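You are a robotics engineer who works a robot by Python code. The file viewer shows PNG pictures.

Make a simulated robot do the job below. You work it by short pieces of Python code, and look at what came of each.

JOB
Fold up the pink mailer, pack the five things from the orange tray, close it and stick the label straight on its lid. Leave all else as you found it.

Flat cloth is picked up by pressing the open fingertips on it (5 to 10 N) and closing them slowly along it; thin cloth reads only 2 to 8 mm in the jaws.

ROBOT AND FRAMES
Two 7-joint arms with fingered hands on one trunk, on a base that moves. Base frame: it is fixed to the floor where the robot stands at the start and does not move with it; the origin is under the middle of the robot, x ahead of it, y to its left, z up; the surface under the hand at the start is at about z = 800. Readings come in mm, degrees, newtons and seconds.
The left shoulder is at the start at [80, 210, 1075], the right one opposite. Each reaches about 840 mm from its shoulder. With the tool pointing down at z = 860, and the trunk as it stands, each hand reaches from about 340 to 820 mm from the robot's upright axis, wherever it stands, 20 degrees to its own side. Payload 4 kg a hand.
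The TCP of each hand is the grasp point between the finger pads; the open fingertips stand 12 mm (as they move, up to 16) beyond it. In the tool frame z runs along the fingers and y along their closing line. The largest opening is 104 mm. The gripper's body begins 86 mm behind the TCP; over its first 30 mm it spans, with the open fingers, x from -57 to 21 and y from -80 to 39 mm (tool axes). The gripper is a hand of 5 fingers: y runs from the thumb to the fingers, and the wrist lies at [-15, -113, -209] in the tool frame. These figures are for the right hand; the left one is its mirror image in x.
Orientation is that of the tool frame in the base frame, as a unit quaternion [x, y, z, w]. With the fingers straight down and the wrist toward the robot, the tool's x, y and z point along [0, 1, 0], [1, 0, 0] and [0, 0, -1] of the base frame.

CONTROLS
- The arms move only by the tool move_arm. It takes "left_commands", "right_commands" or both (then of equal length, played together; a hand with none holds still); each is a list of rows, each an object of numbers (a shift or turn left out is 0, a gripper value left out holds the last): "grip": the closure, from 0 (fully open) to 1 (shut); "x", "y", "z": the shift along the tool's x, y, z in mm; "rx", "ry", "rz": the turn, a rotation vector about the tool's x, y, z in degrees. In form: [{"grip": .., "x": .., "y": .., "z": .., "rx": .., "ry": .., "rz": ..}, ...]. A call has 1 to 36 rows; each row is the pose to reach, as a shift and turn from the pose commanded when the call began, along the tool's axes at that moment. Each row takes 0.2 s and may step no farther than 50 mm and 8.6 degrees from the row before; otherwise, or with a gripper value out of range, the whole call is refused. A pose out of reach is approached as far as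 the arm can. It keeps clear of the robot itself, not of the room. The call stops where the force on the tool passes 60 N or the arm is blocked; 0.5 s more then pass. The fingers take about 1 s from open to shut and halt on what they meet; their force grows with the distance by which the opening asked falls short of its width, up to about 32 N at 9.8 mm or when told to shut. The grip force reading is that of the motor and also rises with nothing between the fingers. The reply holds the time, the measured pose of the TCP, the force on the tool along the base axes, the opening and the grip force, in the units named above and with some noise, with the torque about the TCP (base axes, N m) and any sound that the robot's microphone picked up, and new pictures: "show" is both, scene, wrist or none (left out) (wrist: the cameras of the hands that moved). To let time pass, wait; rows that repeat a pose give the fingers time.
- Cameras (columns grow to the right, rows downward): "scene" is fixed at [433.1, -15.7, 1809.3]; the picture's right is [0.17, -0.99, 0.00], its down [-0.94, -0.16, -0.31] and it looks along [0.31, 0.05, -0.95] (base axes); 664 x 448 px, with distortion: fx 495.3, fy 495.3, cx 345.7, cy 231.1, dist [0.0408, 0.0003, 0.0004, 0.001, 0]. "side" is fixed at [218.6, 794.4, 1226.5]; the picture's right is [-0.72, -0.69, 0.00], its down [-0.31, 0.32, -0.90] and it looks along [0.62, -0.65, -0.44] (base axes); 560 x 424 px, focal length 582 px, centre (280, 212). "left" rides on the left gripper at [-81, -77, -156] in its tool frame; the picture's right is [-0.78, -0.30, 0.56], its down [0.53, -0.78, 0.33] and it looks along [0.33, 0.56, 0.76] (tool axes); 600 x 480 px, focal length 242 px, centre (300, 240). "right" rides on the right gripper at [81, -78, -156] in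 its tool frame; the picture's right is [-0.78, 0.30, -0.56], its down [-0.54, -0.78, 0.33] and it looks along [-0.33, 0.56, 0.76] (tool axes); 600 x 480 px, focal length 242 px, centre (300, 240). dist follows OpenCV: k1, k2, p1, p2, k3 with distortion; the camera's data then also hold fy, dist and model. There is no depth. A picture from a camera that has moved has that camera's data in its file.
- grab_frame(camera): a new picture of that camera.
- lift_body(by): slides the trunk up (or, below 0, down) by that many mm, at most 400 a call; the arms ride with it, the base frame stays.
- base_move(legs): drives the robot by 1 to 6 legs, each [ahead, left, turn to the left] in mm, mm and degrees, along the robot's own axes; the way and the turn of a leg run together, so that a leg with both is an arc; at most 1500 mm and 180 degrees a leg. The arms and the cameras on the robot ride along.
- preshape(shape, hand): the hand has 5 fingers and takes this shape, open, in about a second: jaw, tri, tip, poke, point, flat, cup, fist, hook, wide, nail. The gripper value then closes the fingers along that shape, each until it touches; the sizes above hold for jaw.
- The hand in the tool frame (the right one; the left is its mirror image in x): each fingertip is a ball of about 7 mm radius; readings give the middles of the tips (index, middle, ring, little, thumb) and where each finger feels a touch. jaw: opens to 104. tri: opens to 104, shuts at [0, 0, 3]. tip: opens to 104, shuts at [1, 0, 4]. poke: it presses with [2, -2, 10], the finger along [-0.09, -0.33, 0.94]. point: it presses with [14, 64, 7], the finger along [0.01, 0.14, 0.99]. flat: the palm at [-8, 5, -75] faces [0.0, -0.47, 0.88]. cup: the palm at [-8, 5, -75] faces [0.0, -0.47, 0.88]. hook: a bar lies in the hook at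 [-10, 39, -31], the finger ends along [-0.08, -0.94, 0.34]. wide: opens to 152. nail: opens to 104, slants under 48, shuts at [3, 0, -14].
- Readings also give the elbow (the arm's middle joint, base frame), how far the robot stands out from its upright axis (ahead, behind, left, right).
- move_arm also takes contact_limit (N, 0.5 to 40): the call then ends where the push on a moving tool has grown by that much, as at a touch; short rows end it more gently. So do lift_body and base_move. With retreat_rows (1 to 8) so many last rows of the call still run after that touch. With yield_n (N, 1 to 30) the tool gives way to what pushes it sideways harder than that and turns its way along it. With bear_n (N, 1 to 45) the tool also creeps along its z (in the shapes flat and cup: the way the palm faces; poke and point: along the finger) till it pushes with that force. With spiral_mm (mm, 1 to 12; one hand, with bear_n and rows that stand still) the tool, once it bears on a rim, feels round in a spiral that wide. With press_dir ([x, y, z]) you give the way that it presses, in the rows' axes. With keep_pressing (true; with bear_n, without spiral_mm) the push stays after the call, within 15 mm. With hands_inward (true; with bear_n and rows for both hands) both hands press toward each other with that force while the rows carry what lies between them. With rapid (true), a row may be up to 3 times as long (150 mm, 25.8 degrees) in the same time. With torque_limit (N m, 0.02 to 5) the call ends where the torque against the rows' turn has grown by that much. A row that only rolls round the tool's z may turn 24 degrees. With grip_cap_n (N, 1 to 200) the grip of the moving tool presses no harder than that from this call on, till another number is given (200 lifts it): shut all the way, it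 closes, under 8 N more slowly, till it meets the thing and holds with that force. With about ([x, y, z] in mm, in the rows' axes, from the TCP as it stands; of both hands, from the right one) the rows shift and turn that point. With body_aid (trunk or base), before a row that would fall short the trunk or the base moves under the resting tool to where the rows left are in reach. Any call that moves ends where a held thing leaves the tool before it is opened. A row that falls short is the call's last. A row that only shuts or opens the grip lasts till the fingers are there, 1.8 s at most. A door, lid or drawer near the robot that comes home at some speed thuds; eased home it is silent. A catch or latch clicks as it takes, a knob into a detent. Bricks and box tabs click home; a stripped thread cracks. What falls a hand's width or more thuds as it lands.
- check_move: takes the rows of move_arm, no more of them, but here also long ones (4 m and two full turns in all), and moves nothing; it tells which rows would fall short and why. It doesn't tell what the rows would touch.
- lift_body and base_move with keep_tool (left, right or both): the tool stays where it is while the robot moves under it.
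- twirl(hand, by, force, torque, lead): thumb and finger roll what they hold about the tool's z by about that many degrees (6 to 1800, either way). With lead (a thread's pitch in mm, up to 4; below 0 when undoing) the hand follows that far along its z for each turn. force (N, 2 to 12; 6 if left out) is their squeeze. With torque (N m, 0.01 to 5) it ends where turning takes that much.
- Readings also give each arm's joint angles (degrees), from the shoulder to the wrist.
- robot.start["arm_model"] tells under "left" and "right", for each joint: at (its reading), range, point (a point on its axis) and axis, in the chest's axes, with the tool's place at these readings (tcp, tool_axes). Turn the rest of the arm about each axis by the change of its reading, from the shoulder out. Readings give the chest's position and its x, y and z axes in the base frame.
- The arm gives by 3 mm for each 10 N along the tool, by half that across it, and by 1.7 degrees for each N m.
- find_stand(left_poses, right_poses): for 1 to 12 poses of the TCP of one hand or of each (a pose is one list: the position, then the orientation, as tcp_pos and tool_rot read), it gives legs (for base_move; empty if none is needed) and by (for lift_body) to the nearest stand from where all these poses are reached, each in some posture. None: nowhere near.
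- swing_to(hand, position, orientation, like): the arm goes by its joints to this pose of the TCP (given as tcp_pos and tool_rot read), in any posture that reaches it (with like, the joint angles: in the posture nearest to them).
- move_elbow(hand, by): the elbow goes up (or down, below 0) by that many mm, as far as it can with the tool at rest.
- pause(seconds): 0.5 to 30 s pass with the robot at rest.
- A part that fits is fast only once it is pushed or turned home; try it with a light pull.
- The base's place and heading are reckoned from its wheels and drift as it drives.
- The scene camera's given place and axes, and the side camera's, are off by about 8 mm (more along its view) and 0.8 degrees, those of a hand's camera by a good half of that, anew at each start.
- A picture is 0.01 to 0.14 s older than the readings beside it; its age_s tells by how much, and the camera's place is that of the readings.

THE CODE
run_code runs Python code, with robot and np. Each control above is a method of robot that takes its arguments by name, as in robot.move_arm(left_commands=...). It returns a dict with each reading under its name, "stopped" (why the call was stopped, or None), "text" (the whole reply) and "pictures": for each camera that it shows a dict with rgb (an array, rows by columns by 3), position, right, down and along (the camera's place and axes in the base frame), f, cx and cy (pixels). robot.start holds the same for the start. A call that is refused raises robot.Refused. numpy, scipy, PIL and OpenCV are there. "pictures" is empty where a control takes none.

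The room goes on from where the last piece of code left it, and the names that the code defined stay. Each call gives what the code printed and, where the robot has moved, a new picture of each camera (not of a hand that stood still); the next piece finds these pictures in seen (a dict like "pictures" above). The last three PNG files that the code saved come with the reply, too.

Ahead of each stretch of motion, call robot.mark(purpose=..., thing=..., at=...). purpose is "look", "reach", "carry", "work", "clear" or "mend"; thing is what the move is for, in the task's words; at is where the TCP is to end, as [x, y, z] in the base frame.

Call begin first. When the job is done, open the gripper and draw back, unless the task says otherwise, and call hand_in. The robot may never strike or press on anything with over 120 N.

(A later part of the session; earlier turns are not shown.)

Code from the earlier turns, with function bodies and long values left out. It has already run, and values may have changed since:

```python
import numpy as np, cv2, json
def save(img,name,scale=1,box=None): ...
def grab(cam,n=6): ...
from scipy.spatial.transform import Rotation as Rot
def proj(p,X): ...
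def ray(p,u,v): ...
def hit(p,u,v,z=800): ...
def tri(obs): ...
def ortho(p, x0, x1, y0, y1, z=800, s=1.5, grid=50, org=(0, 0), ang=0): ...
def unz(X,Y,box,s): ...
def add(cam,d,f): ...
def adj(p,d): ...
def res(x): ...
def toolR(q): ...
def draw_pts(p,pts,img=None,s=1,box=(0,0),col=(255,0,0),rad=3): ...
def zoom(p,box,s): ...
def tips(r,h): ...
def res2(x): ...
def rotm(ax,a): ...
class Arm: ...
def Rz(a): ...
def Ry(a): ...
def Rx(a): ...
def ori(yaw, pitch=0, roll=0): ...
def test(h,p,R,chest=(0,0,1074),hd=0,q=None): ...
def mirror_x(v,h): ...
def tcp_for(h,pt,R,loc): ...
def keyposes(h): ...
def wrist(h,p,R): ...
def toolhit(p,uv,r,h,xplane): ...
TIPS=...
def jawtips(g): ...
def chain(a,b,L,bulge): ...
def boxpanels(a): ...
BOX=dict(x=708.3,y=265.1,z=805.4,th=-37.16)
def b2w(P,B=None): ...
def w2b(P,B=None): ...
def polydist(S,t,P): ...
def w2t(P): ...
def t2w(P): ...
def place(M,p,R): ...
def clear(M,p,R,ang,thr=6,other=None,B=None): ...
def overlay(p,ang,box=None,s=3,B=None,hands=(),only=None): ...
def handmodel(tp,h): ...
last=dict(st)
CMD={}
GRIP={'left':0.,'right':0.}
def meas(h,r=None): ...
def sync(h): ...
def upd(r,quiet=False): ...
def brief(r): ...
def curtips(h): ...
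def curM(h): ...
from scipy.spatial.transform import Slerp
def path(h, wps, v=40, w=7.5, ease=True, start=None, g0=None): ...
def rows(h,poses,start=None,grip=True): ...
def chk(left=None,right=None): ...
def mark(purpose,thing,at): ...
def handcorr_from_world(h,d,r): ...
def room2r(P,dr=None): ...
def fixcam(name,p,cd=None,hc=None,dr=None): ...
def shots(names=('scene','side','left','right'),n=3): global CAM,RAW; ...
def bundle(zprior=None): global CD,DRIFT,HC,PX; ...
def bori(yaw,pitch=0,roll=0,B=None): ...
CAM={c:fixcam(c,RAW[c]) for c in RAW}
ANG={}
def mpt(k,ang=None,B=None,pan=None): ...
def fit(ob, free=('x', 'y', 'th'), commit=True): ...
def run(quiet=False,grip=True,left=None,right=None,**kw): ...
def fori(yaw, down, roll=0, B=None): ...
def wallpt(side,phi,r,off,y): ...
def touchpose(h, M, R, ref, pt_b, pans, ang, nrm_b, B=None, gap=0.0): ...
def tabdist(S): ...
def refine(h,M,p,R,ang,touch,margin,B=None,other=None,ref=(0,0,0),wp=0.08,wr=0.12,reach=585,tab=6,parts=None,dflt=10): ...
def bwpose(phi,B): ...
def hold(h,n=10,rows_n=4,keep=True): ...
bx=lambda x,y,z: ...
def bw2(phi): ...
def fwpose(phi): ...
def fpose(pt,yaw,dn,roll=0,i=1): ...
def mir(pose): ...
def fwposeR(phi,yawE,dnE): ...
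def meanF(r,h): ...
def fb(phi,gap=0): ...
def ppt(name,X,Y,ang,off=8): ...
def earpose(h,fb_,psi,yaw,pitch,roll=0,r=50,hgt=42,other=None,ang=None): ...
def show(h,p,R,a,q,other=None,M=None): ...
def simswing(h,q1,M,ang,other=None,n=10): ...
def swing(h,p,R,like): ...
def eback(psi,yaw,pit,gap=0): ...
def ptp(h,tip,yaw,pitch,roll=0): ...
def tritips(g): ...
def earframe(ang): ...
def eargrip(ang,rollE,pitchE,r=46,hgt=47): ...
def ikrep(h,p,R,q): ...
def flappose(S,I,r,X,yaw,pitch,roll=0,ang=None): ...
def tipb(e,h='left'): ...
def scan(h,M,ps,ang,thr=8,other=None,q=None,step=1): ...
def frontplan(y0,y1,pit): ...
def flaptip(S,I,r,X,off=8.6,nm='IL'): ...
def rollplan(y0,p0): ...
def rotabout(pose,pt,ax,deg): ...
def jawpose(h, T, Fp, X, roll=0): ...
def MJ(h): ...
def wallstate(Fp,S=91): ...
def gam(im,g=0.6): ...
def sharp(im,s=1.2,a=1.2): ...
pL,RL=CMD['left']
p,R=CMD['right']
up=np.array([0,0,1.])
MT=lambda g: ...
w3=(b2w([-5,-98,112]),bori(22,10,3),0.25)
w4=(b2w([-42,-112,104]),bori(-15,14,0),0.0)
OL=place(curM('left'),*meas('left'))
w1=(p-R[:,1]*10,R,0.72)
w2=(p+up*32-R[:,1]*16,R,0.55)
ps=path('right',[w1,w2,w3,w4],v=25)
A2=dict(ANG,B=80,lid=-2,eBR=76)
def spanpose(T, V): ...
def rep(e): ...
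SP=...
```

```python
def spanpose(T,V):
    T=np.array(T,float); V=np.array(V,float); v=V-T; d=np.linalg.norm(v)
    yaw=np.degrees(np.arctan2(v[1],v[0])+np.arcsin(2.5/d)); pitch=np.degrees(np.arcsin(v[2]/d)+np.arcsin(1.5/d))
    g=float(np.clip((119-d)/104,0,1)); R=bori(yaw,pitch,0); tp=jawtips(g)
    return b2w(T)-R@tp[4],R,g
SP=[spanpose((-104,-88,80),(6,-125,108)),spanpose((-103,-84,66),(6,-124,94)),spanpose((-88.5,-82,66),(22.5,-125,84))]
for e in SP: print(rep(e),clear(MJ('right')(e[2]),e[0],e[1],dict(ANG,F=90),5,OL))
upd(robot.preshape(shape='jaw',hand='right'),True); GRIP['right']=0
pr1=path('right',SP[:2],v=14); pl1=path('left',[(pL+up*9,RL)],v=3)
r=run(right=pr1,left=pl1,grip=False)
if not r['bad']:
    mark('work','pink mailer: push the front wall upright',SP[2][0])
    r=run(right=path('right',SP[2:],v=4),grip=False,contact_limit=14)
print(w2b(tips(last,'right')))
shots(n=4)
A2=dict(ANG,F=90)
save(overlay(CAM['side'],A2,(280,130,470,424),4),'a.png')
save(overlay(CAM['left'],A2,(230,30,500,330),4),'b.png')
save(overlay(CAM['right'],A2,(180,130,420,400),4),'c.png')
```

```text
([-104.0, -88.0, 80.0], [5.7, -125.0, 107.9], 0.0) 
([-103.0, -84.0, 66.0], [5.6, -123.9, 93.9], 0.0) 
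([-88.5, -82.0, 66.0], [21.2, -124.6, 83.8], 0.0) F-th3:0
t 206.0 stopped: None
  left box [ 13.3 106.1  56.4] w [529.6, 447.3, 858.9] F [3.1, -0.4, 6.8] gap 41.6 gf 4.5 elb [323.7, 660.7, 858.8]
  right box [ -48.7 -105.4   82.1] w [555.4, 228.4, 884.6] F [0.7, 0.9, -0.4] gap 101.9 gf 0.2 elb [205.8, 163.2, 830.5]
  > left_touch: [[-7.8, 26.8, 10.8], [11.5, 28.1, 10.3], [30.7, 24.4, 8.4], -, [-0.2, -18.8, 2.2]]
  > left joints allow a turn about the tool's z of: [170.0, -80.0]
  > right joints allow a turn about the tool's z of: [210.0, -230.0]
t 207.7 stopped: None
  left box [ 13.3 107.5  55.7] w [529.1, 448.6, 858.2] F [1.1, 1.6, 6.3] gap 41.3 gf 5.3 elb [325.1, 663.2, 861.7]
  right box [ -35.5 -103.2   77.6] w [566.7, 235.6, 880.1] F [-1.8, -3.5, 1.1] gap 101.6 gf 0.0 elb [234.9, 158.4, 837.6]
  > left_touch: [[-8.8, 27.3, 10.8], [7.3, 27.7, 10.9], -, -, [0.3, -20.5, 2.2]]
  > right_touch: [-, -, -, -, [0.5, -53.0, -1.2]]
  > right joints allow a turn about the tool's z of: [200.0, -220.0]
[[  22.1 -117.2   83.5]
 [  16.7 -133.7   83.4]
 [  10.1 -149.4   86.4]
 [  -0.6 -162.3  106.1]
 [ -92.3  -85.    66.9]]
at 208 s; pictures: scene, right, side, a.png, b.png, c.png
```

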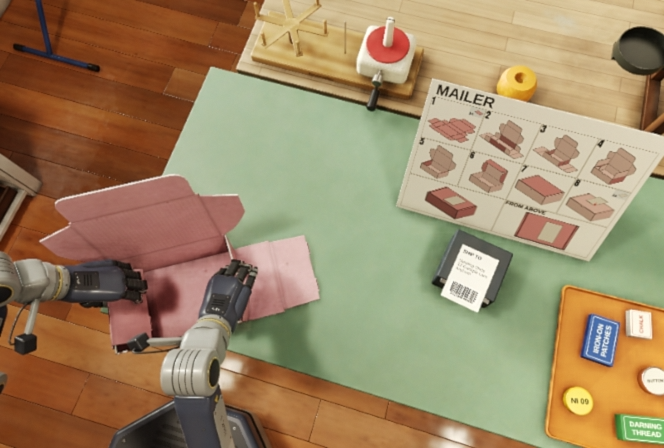

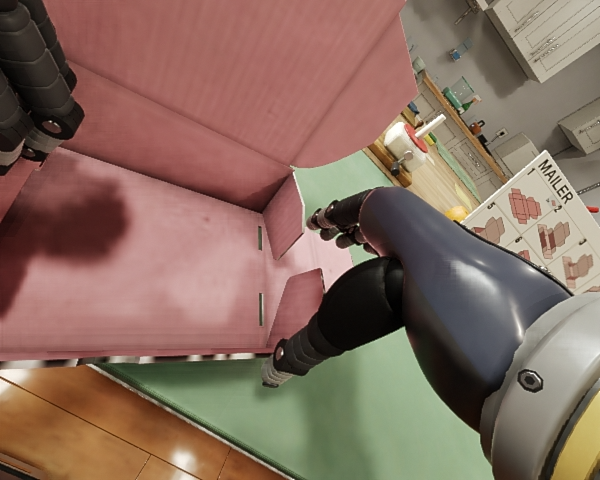

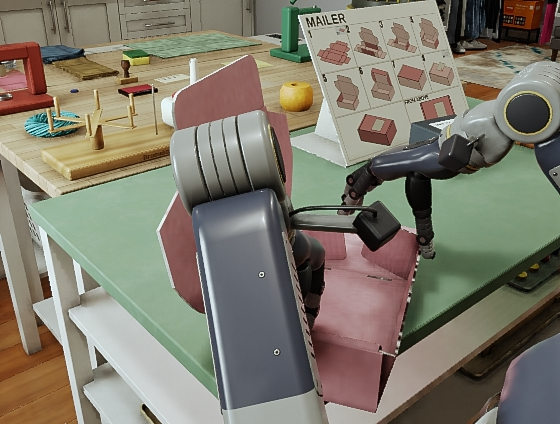

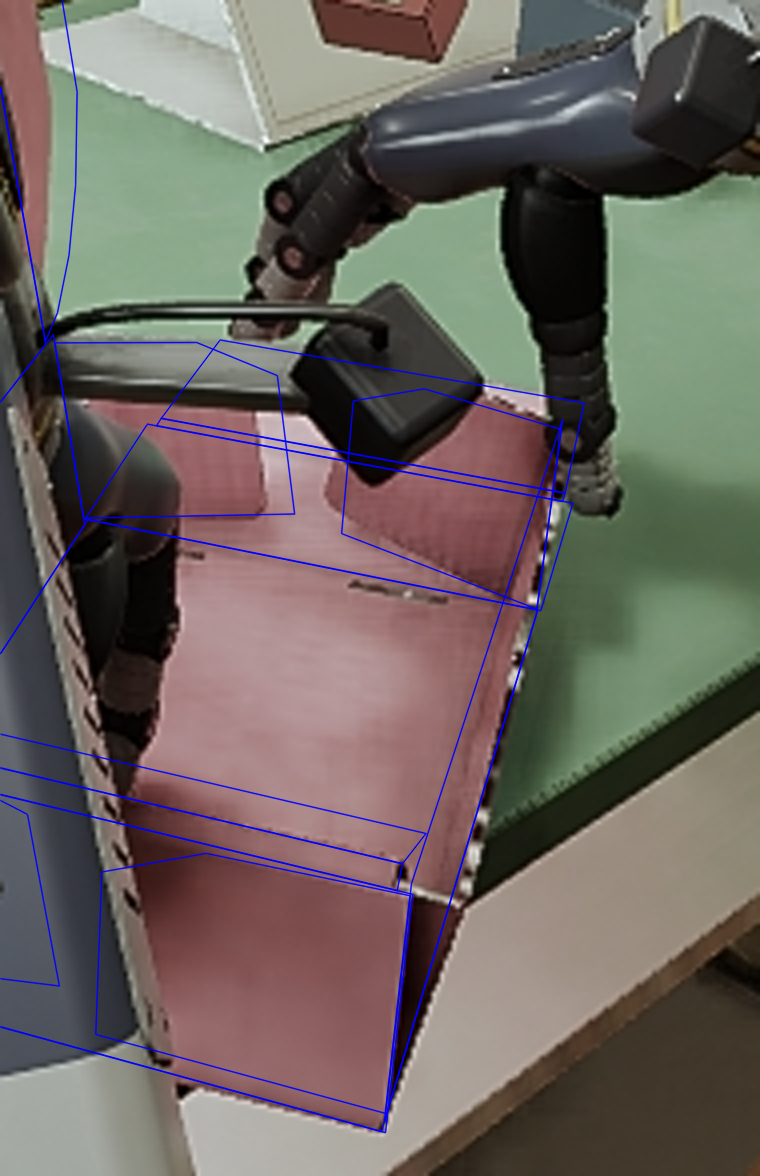

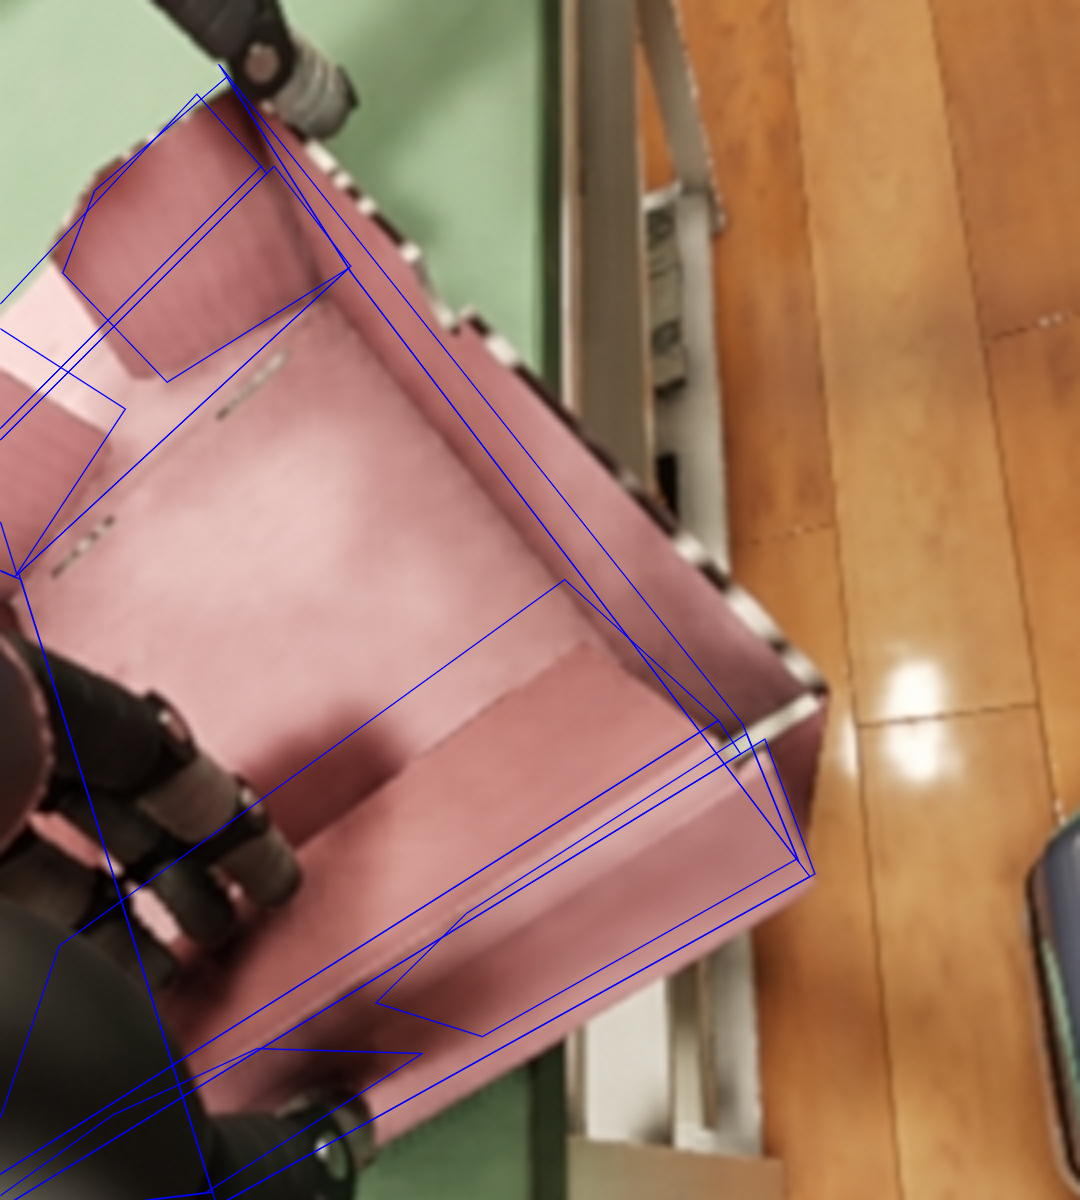

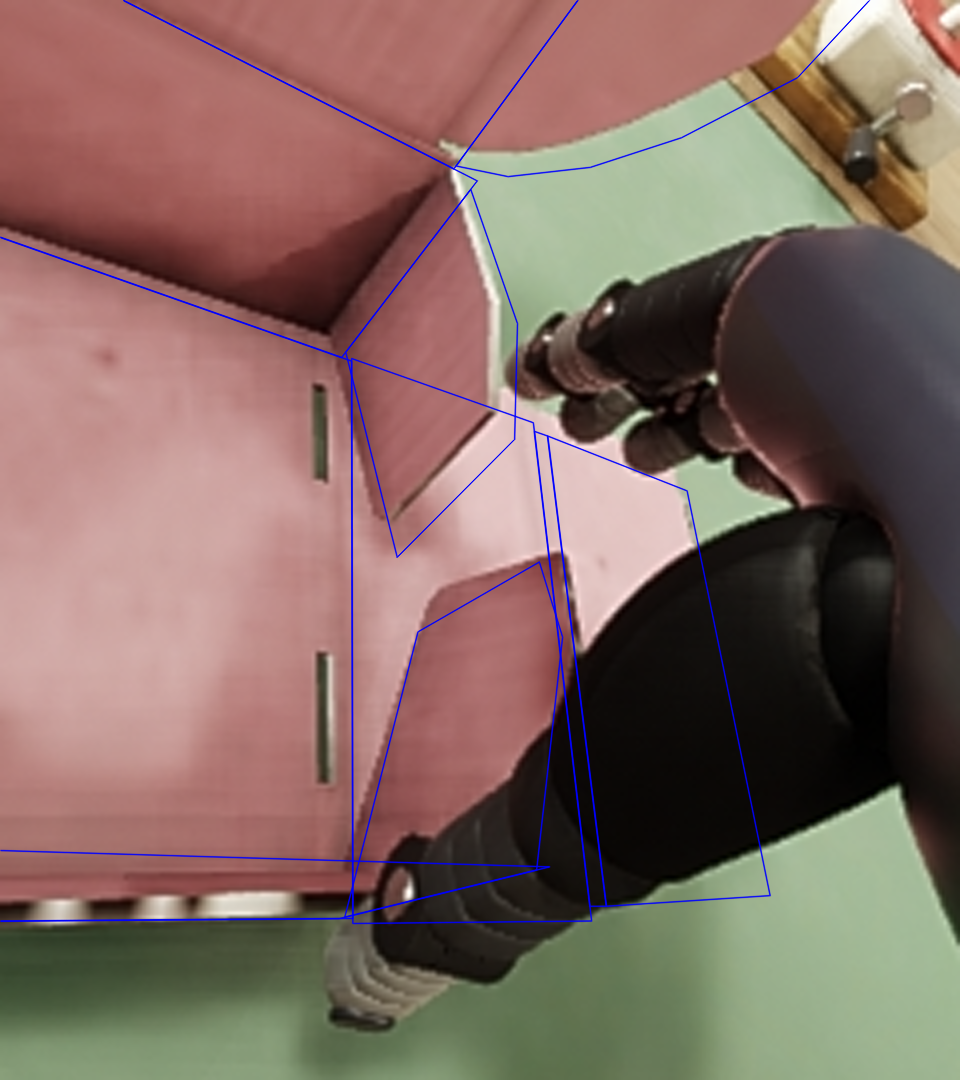

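```python
mark('reach','pink mailer: span front and back walls',CMD['right'][0])
upd(robot.preshape(shape='wide',hand='right')); GRIP['right']=0
print(np.round(curtips('right'),1)); TIPS['wide0']=curtips('right').copy()
shots(n=4)
save(zoom(CAM['scene'],(20,170,330,370),4),'a.png')
save(zoom(CAM['right'],(180,130,420,400),4),'c.png')
save(zoom(CAM['side'],(280,130,470,424),4),'b.png')
```

```text
t 208.6 stopped: None
  left box [ 13.4 107.7  55.6] w [529.1, 448.8, 858.1] F [1.7, 0.9, 7.0] gap 41.1 gf 4.9 elb [325.1, 663.2, 861.7]
  right box [ -34.1 -104.4   77.2] w [568.5, 235.0, 879.7] F [0.5, -0.2, 0.3] gap 150.3 gf 0.1 elb [239.4, 157.8, 838.4]
  > left_touch: [[-7.6, 27.4, 10.2], [6.5, 27.2, 11.1], -, -, [0.1, -20.6, 1.7]]
[[  6.1  81.5 -13.7]
 [-10.5  81.3 -12.1]
 [-28.5  81.1 -14.8]
 [-44.2  73.7 -33. ]
 [ -1.2 -82.9 -13.4]]
at 209 s; pictures: scene, right, side, a.png, c.png, b.png
```

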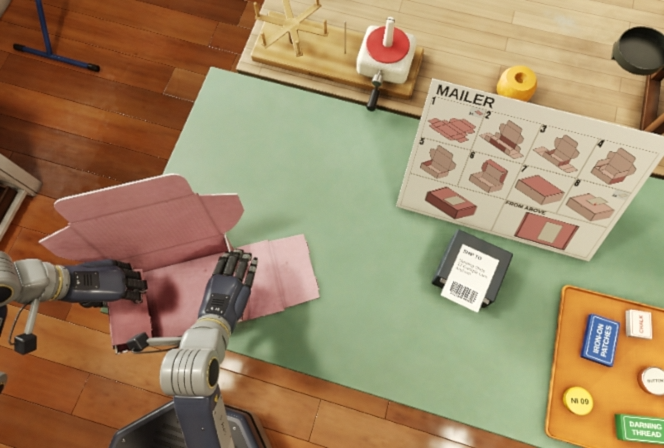

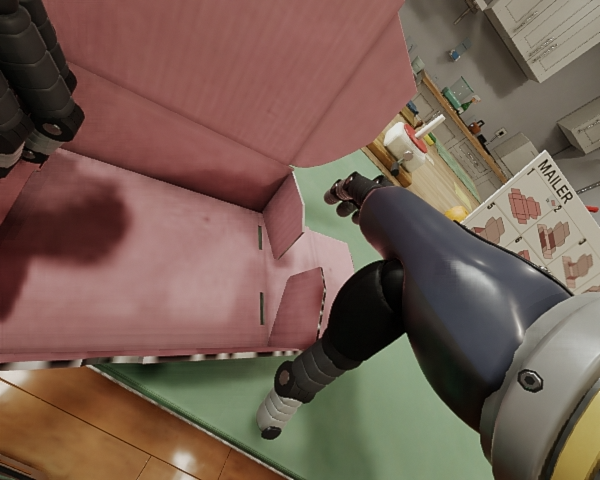

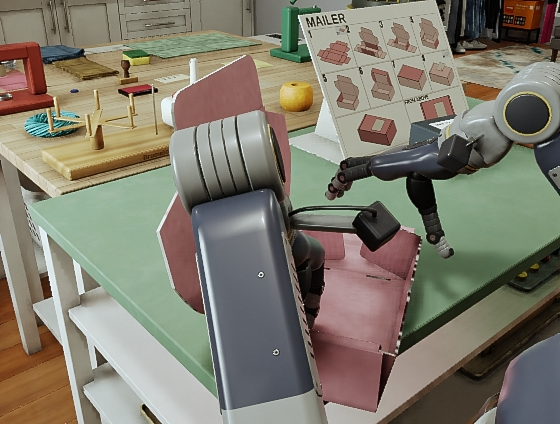

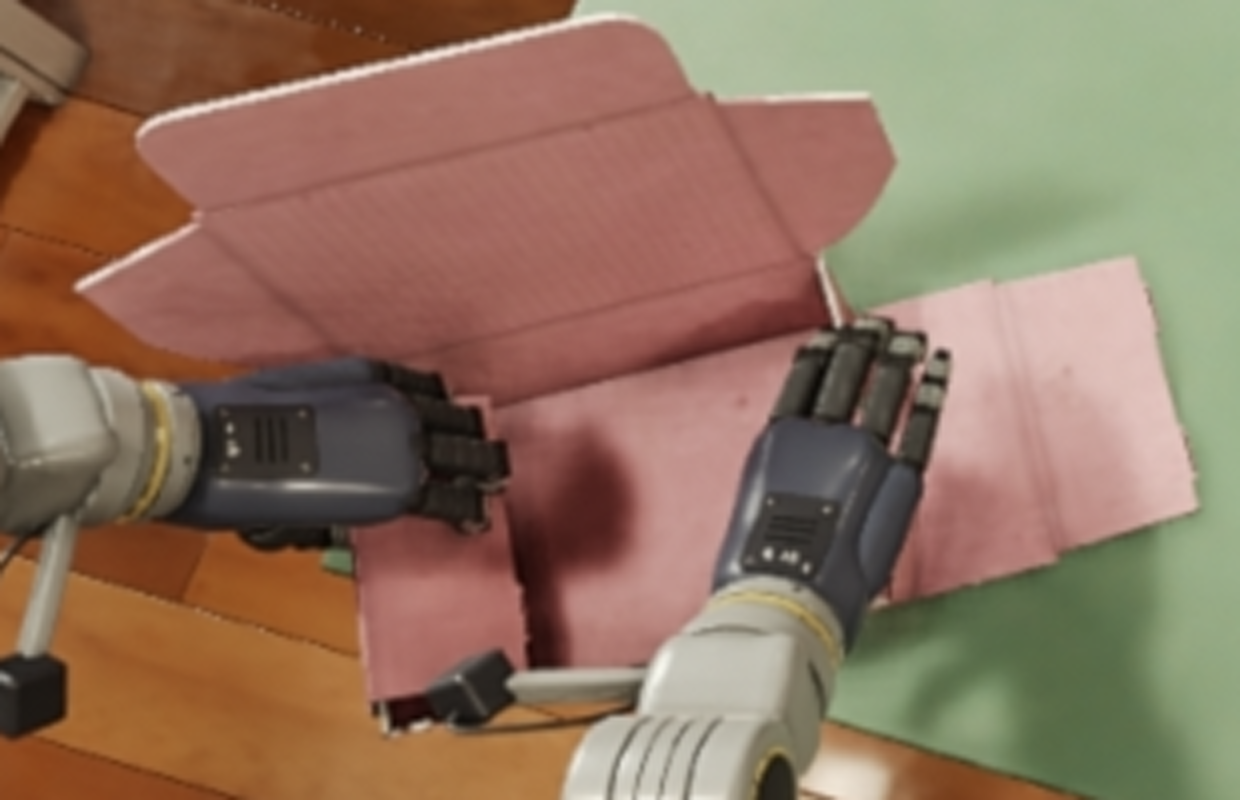

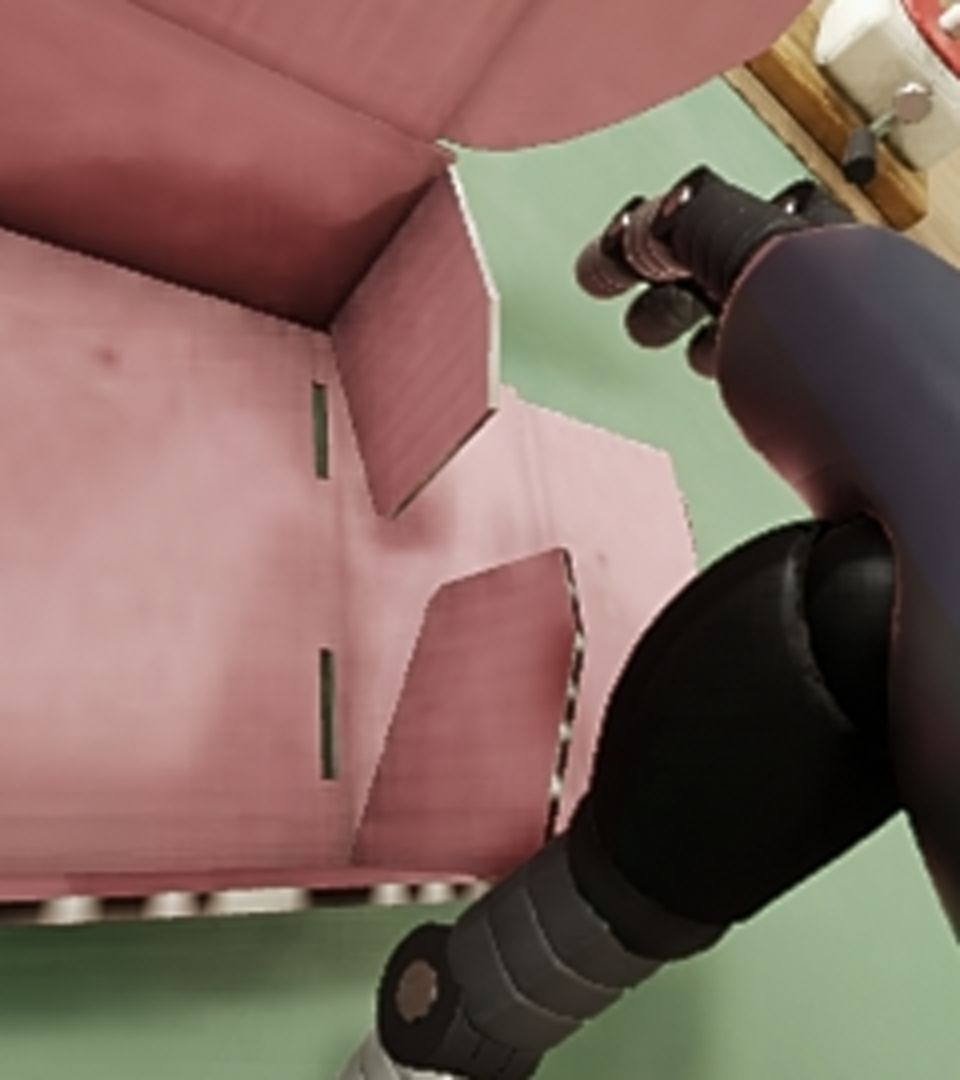

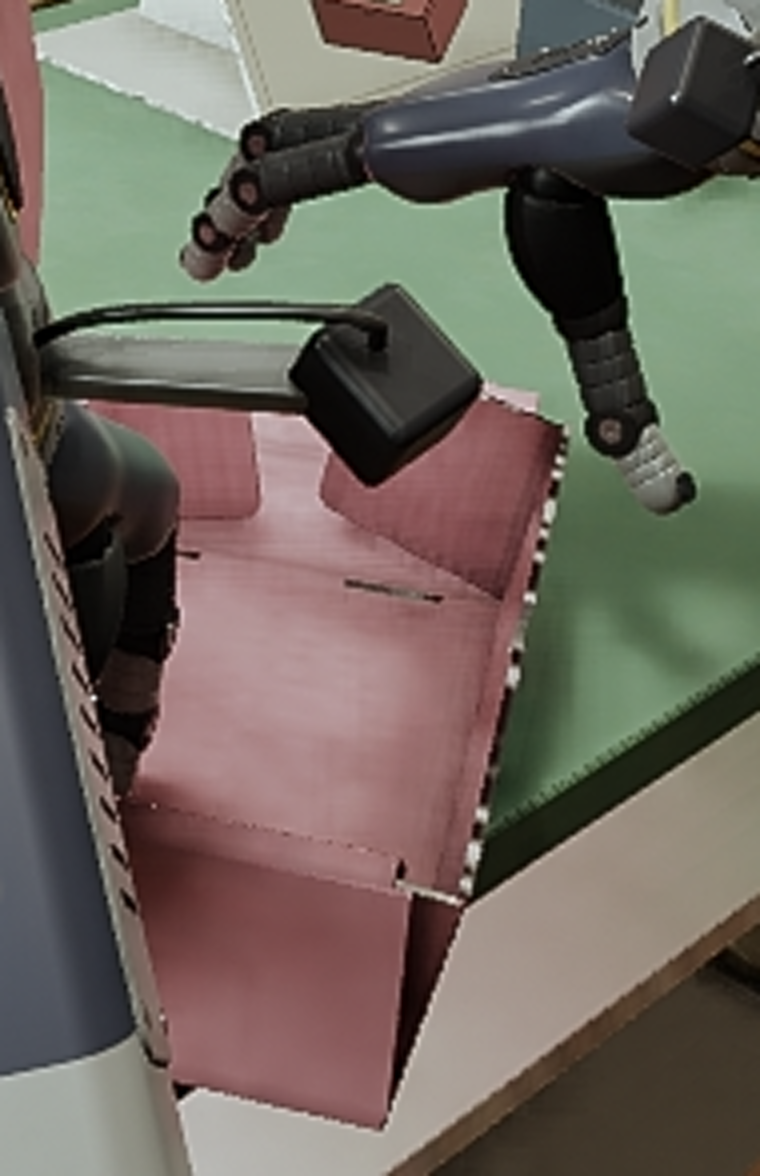

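```python
fit([('right',(180,130,420,400),4,{'eRB':(494,408),'eRB2':(493,298),'eRB0':(390,520),'bR':(452,157),'sRB':(320,431),'sRF':(328,714),'eRF':(563,549),'eRF2':(581,635)}),
     ('scene',(20,170,330,370),4,{'bR':(820,257),'wR':(869,96),'wL':(77,288),'iRB':(1134,257),'iRF':(1197,510),'fL':(386,734),'oRB':(991,280),'oRF':(1057,561)}),
     ('side',(280,130,470,424),4,{'sRF':(392,591),'aLF':(386,1128),'fL':(466,903),'fR':(565,428),'oLF':(411,893)})],free=('x','y','th','B','lid','eBR','eFR','F','SL'))
E={k:np.round(w2b(mpt(k,ANG,BOX,boxpanels(ANG))),1) for k in ['eRB','eRB2','bR','fR']}; print(E)
def widetips(d):
    y=d/2; z=3-16*(max(0,y-59.5)/22.5)**1.5
    return np.array([[6,y-.5,z],[-10.7,y-.5,z+1.3],[-28.3,y-.5,z-2],[-44,y-6,z-20],[-1,-y-.5,z]])
def spanpose(T,V):
    T=np.array(T,float); V=np.array(V,float); v=V-T; d=np.linalg.norm(v); tp=widetips(d)
    yaw=np.degrees(np.arctan2(v[1],v[0])+np.arcsin(1.4/d)); pitch=np.degrees(np.arcsin(v[2]/d)+np.arcsin(.6/d))
    R=bori(yaw,pitch,0); return b2w(T)-R@tp[4],R,float(np.clip((165.5-d)/150.5,0,1))
ex=lambda X:np.interp(X,[E['eRB2'][0],E['bR'][0]],[E['eRB2'][1],E['bR'][1]])-0.8
print(ex(47))
S1=spanpose((-104,-74,71),(47,ex(47),88)); print(w2b(S1[0]),S1[2])
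print(w2b(tips(last,'left')))
r=run(right=path('right',[S1],v=8),grip_cap_n=10)
print(np.round(curtips('right'),1)); print(w2b(tips(last,'right')))
shots(n=4)
save(overlay(CAM['right'],ANG,(180,130,420,440),4),'c.png')
save(overlay(CAM['side'],ANG,(280,130,470,300),6),'b.png')
save(overlay(CAM['scene'],ANG,(190,215,280,345),8),'a.png')
```

```text
{'x': 562.5, 'y': 347.9, 'th': 25.2, 'B': 80.9, 'lid': -1.5, 'eBR': 83.8, 'eFR': 71.3, 'F': 80.5, 'SL': 89.1} res {'si:fL': (-0.5, -2.2), 'si:fR': (1.8, -1.7)}
{'eRB': array([  14. , -125.9,   65.5]), 'eRB2': array([  41.2, -123.1,   74.6]), 'bR': array([  89.5, -117.9,   72.1]), 'fR': array([ -90.2, -117.9,   72.5])}
-123.27556935817805
[-26.4 -97.5  69.1] 0.038247174059626236
[[  5.5  78.6  50.3]
 [ 22.4  76.5  51.7]
 [ 39.9  81.3  54.8]
 [ 53.4  77.2  65.9]
 [ 14.4 131.4  54.9]]
t 210.1 stopped: None
  left box [ 12.6 105.5  55.7] w [529.0, 448.7, 858.2] F [0.9, 1.6, 6.3] gap 39.6 gf 4.3 elb [326.8, 663.0, 860.9]
  right box [-26.4 -98.5  68. ] w [580.7, 247.5, 870.5] F [0.2, -0.1, 0.2] gap 147.0 gf 0.0 elb [254.0, 157.2, 841.4]
  > left_touch: [[-8.2, 27.3, 10.7], [7.3, 27.1, 11.1], -, -, [0.3, -20.0, 2.0]]
  > right joints allow a turn about the tool's z of: [200.0, -210.0]
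[[  5.7  79.1 -10.4]
 [-10.6  80.3 -10.7]
 [-28.2  81.8 -15.2]
 [-44.8  76.7 -35.6]
 [  0.5 -78.9 -10.9]]
[[  49.2 -117.    86.8]
 [  45.3 -132.8   87.1]
 [  40.9 -149.9   91.7]
 [  28.8 -163.6  111.3]
 [-102.   -73.7   70.4]]
at 210 s; pictures: scene, right, side, c.png, b.png, a.png
```

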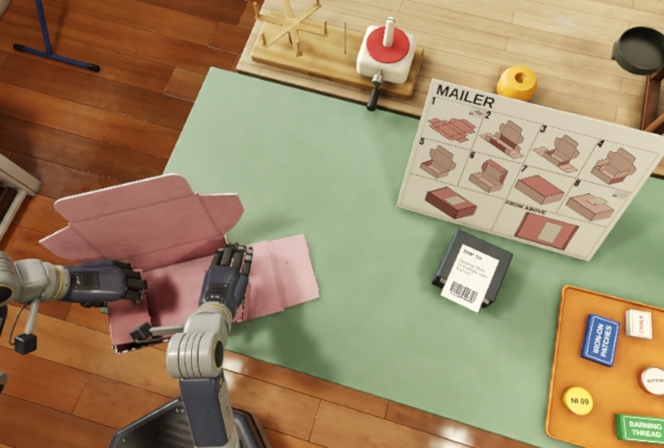

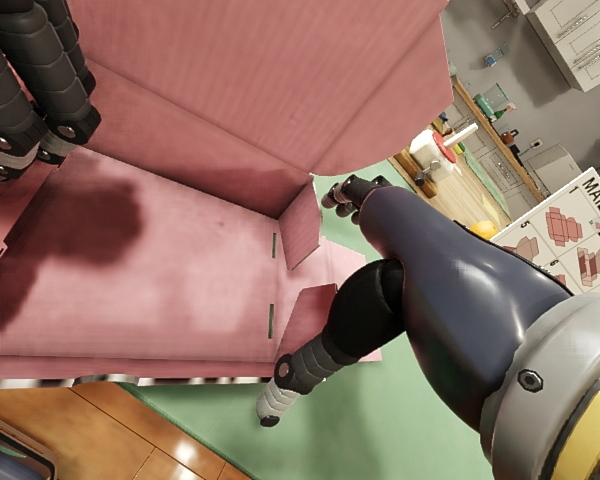

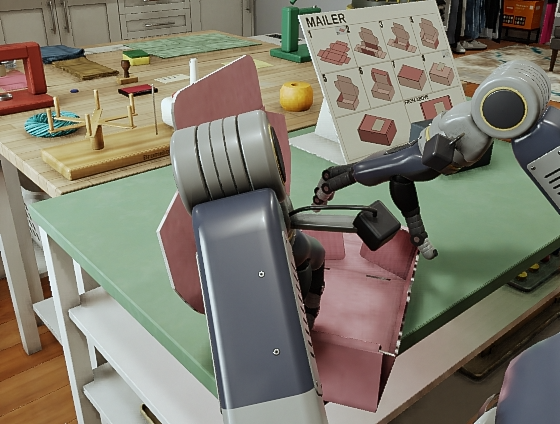

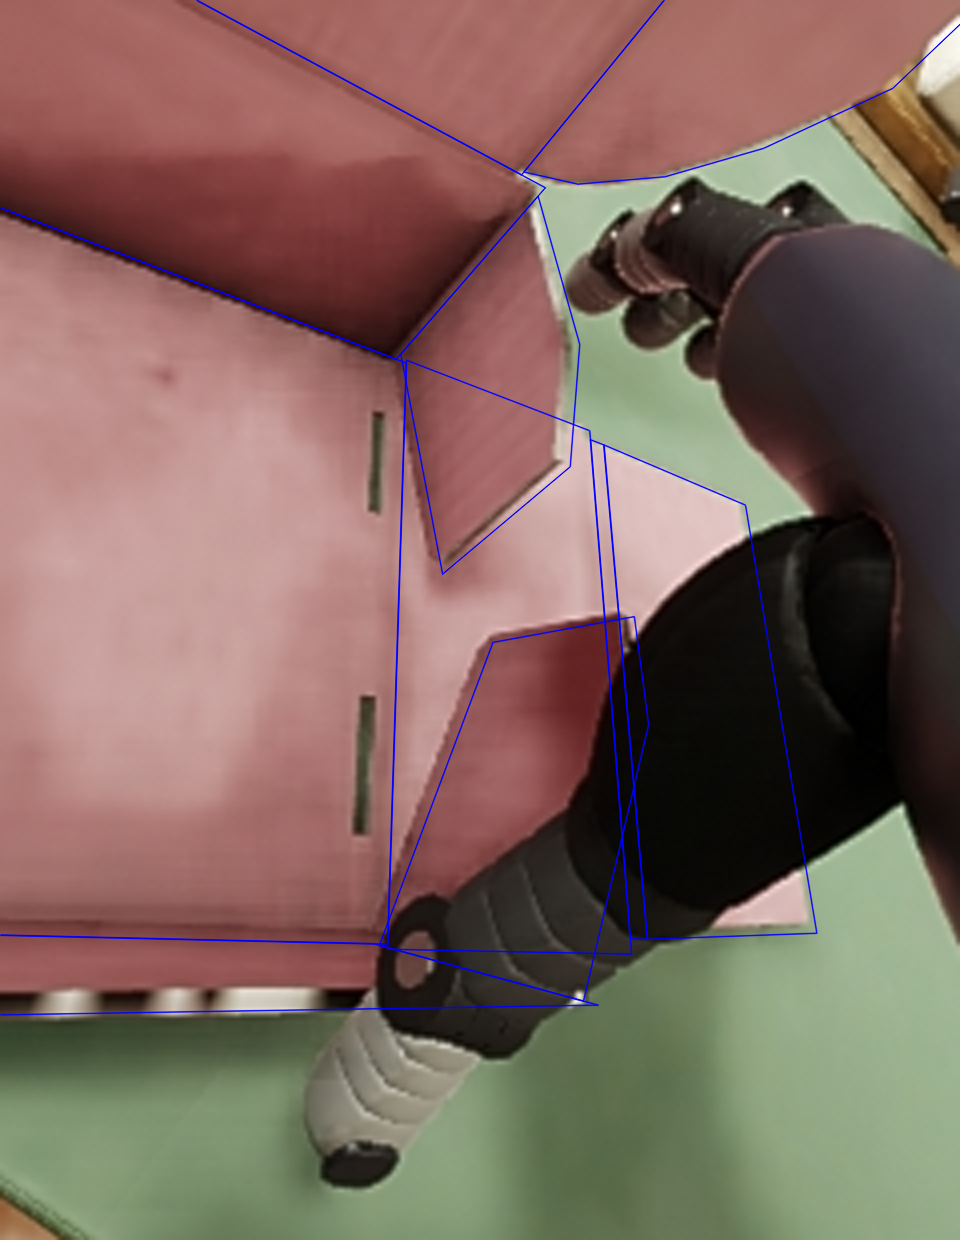

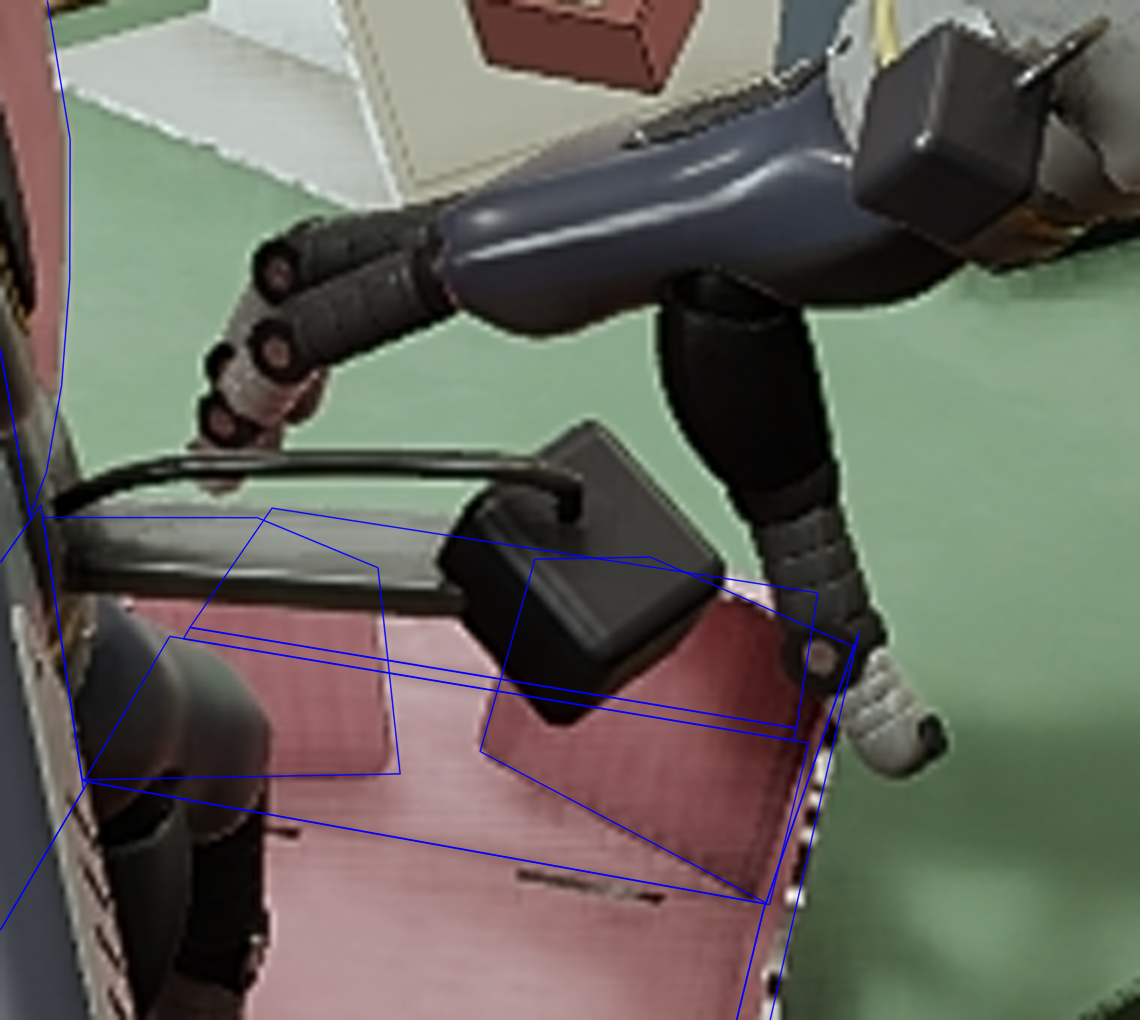

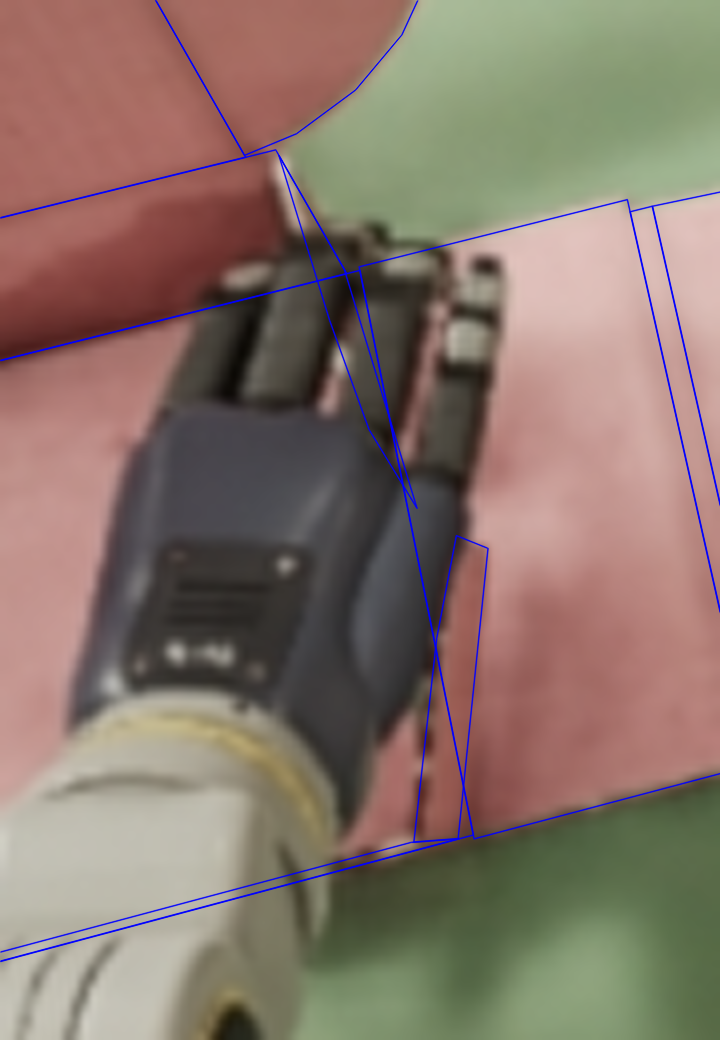

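```python
S2=spanpose((-101,-73,71),(47,-121.8,77)); S3=spanpose((-88.5,-73,70),(36,-122.8,70))
eL=jawpose('left',(131.8,56),(72.5,71),12.5); print(eL[2],S3[2])
pl1=path('left',[(eL[0],eL[1],0.55)],v=5,w=4)
pr1=path('right',[S2],v=3); n=max(len(pl1),len(pr1)); pr1+= [pr1[-1]]*(n-len(pr1))
pr2=path('right',[S3+(1.8,)],start=S2[:2],g0=S2[2])
if len(pr2)<5:
    pr2=[(S2[0]+(S3[0]-S2[0])*t,Slerp([0,1],Rot.from_matrix([S2[1],S3[1]]))(t).as_matrix(),S2[2]+(S3[2]-S2[2])*t) for t in np.linspace(0,1,6)[1:]]
mark('work','pink mailer: draw front and back walls upright',S3[0])
r=run(left=pl1,right=pr1+pr2+[pr2[-1]]*2)
print(np.round(curtips('right'),1)); print(w2b(tips(last,'right'))); print(w2b(tips(last,'left')))
shots(n=4)
A2=dict(ANG,F=89.5,B=89.5,IL=110)
save(overlay(CAM['right'],A2,(0,100,420,440),2.5),'c.png')
save(overlay(CAM['side'],A2,(130,40,470,424),3),'b.png')
save(overlay(CAM['left'],A2,(230,30,500,330),4),'a.png')
```

```text
0.5560796130265339 0.20870030765681621
t 213.2 stopped: None
  left box [ 11.2 101.7  63.8] w [529.3, 444.7, 866.3] F [-1.2, -0.1, 1.4] gap 45.3 gf 0.1 elb [262.4, 650.4, 836.2]
  right box [-25.2 -97.8  71. ] w [581.4, 248.7, 873.5] F [-1.3, -0.2, 3.0] gap 130.6 gf 4.6 elb [281.0, 157.8, 854.8]
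  > left_mean force: [-0.5, 0.75, 0.93]
  > left_touch: [-, [15.8, 30.2, 10.5], -, -, [1.4, -23.1, 4.5]]
  > right_mean force: [-0.2, 0.05, 2.11]
  > right_touch: [[2.1, 77.8, -0.6], -, -, -, [0.9, -63.6, -2.2]]
  > left joints allow a turn about the tool's z of: [180.0, -100.0]
  > right joints allow a turn about the tool's z of: [190.0, -200.0]
[[  5.7  71.8  -5.8]
 [-10.6  70.9  -4.8]
 [-26.6  68.   -5. ]
 [-43.2  65.3 -24.9]
 [  0.  -68.8  -5.1]]
[[  43.6 -118.6   77.8]
 [  36.8 -133.5   76.8]
 [  28.3 -147.3   77. ]
 [  19.5 -161.7   96.8]
 [ -89.3  -72.6   75.1]]
[[  5.1  70.3  67.8]
 [ 22.2  71.2  68.2]
 [ 39.9  75.4  70.4]
 [ 53.6  76.1  82.1]
 [ 12.1 130.1  53.3]]
at 213 s; pictures: scene, right, left, side, c.png, b.png, a.png
```

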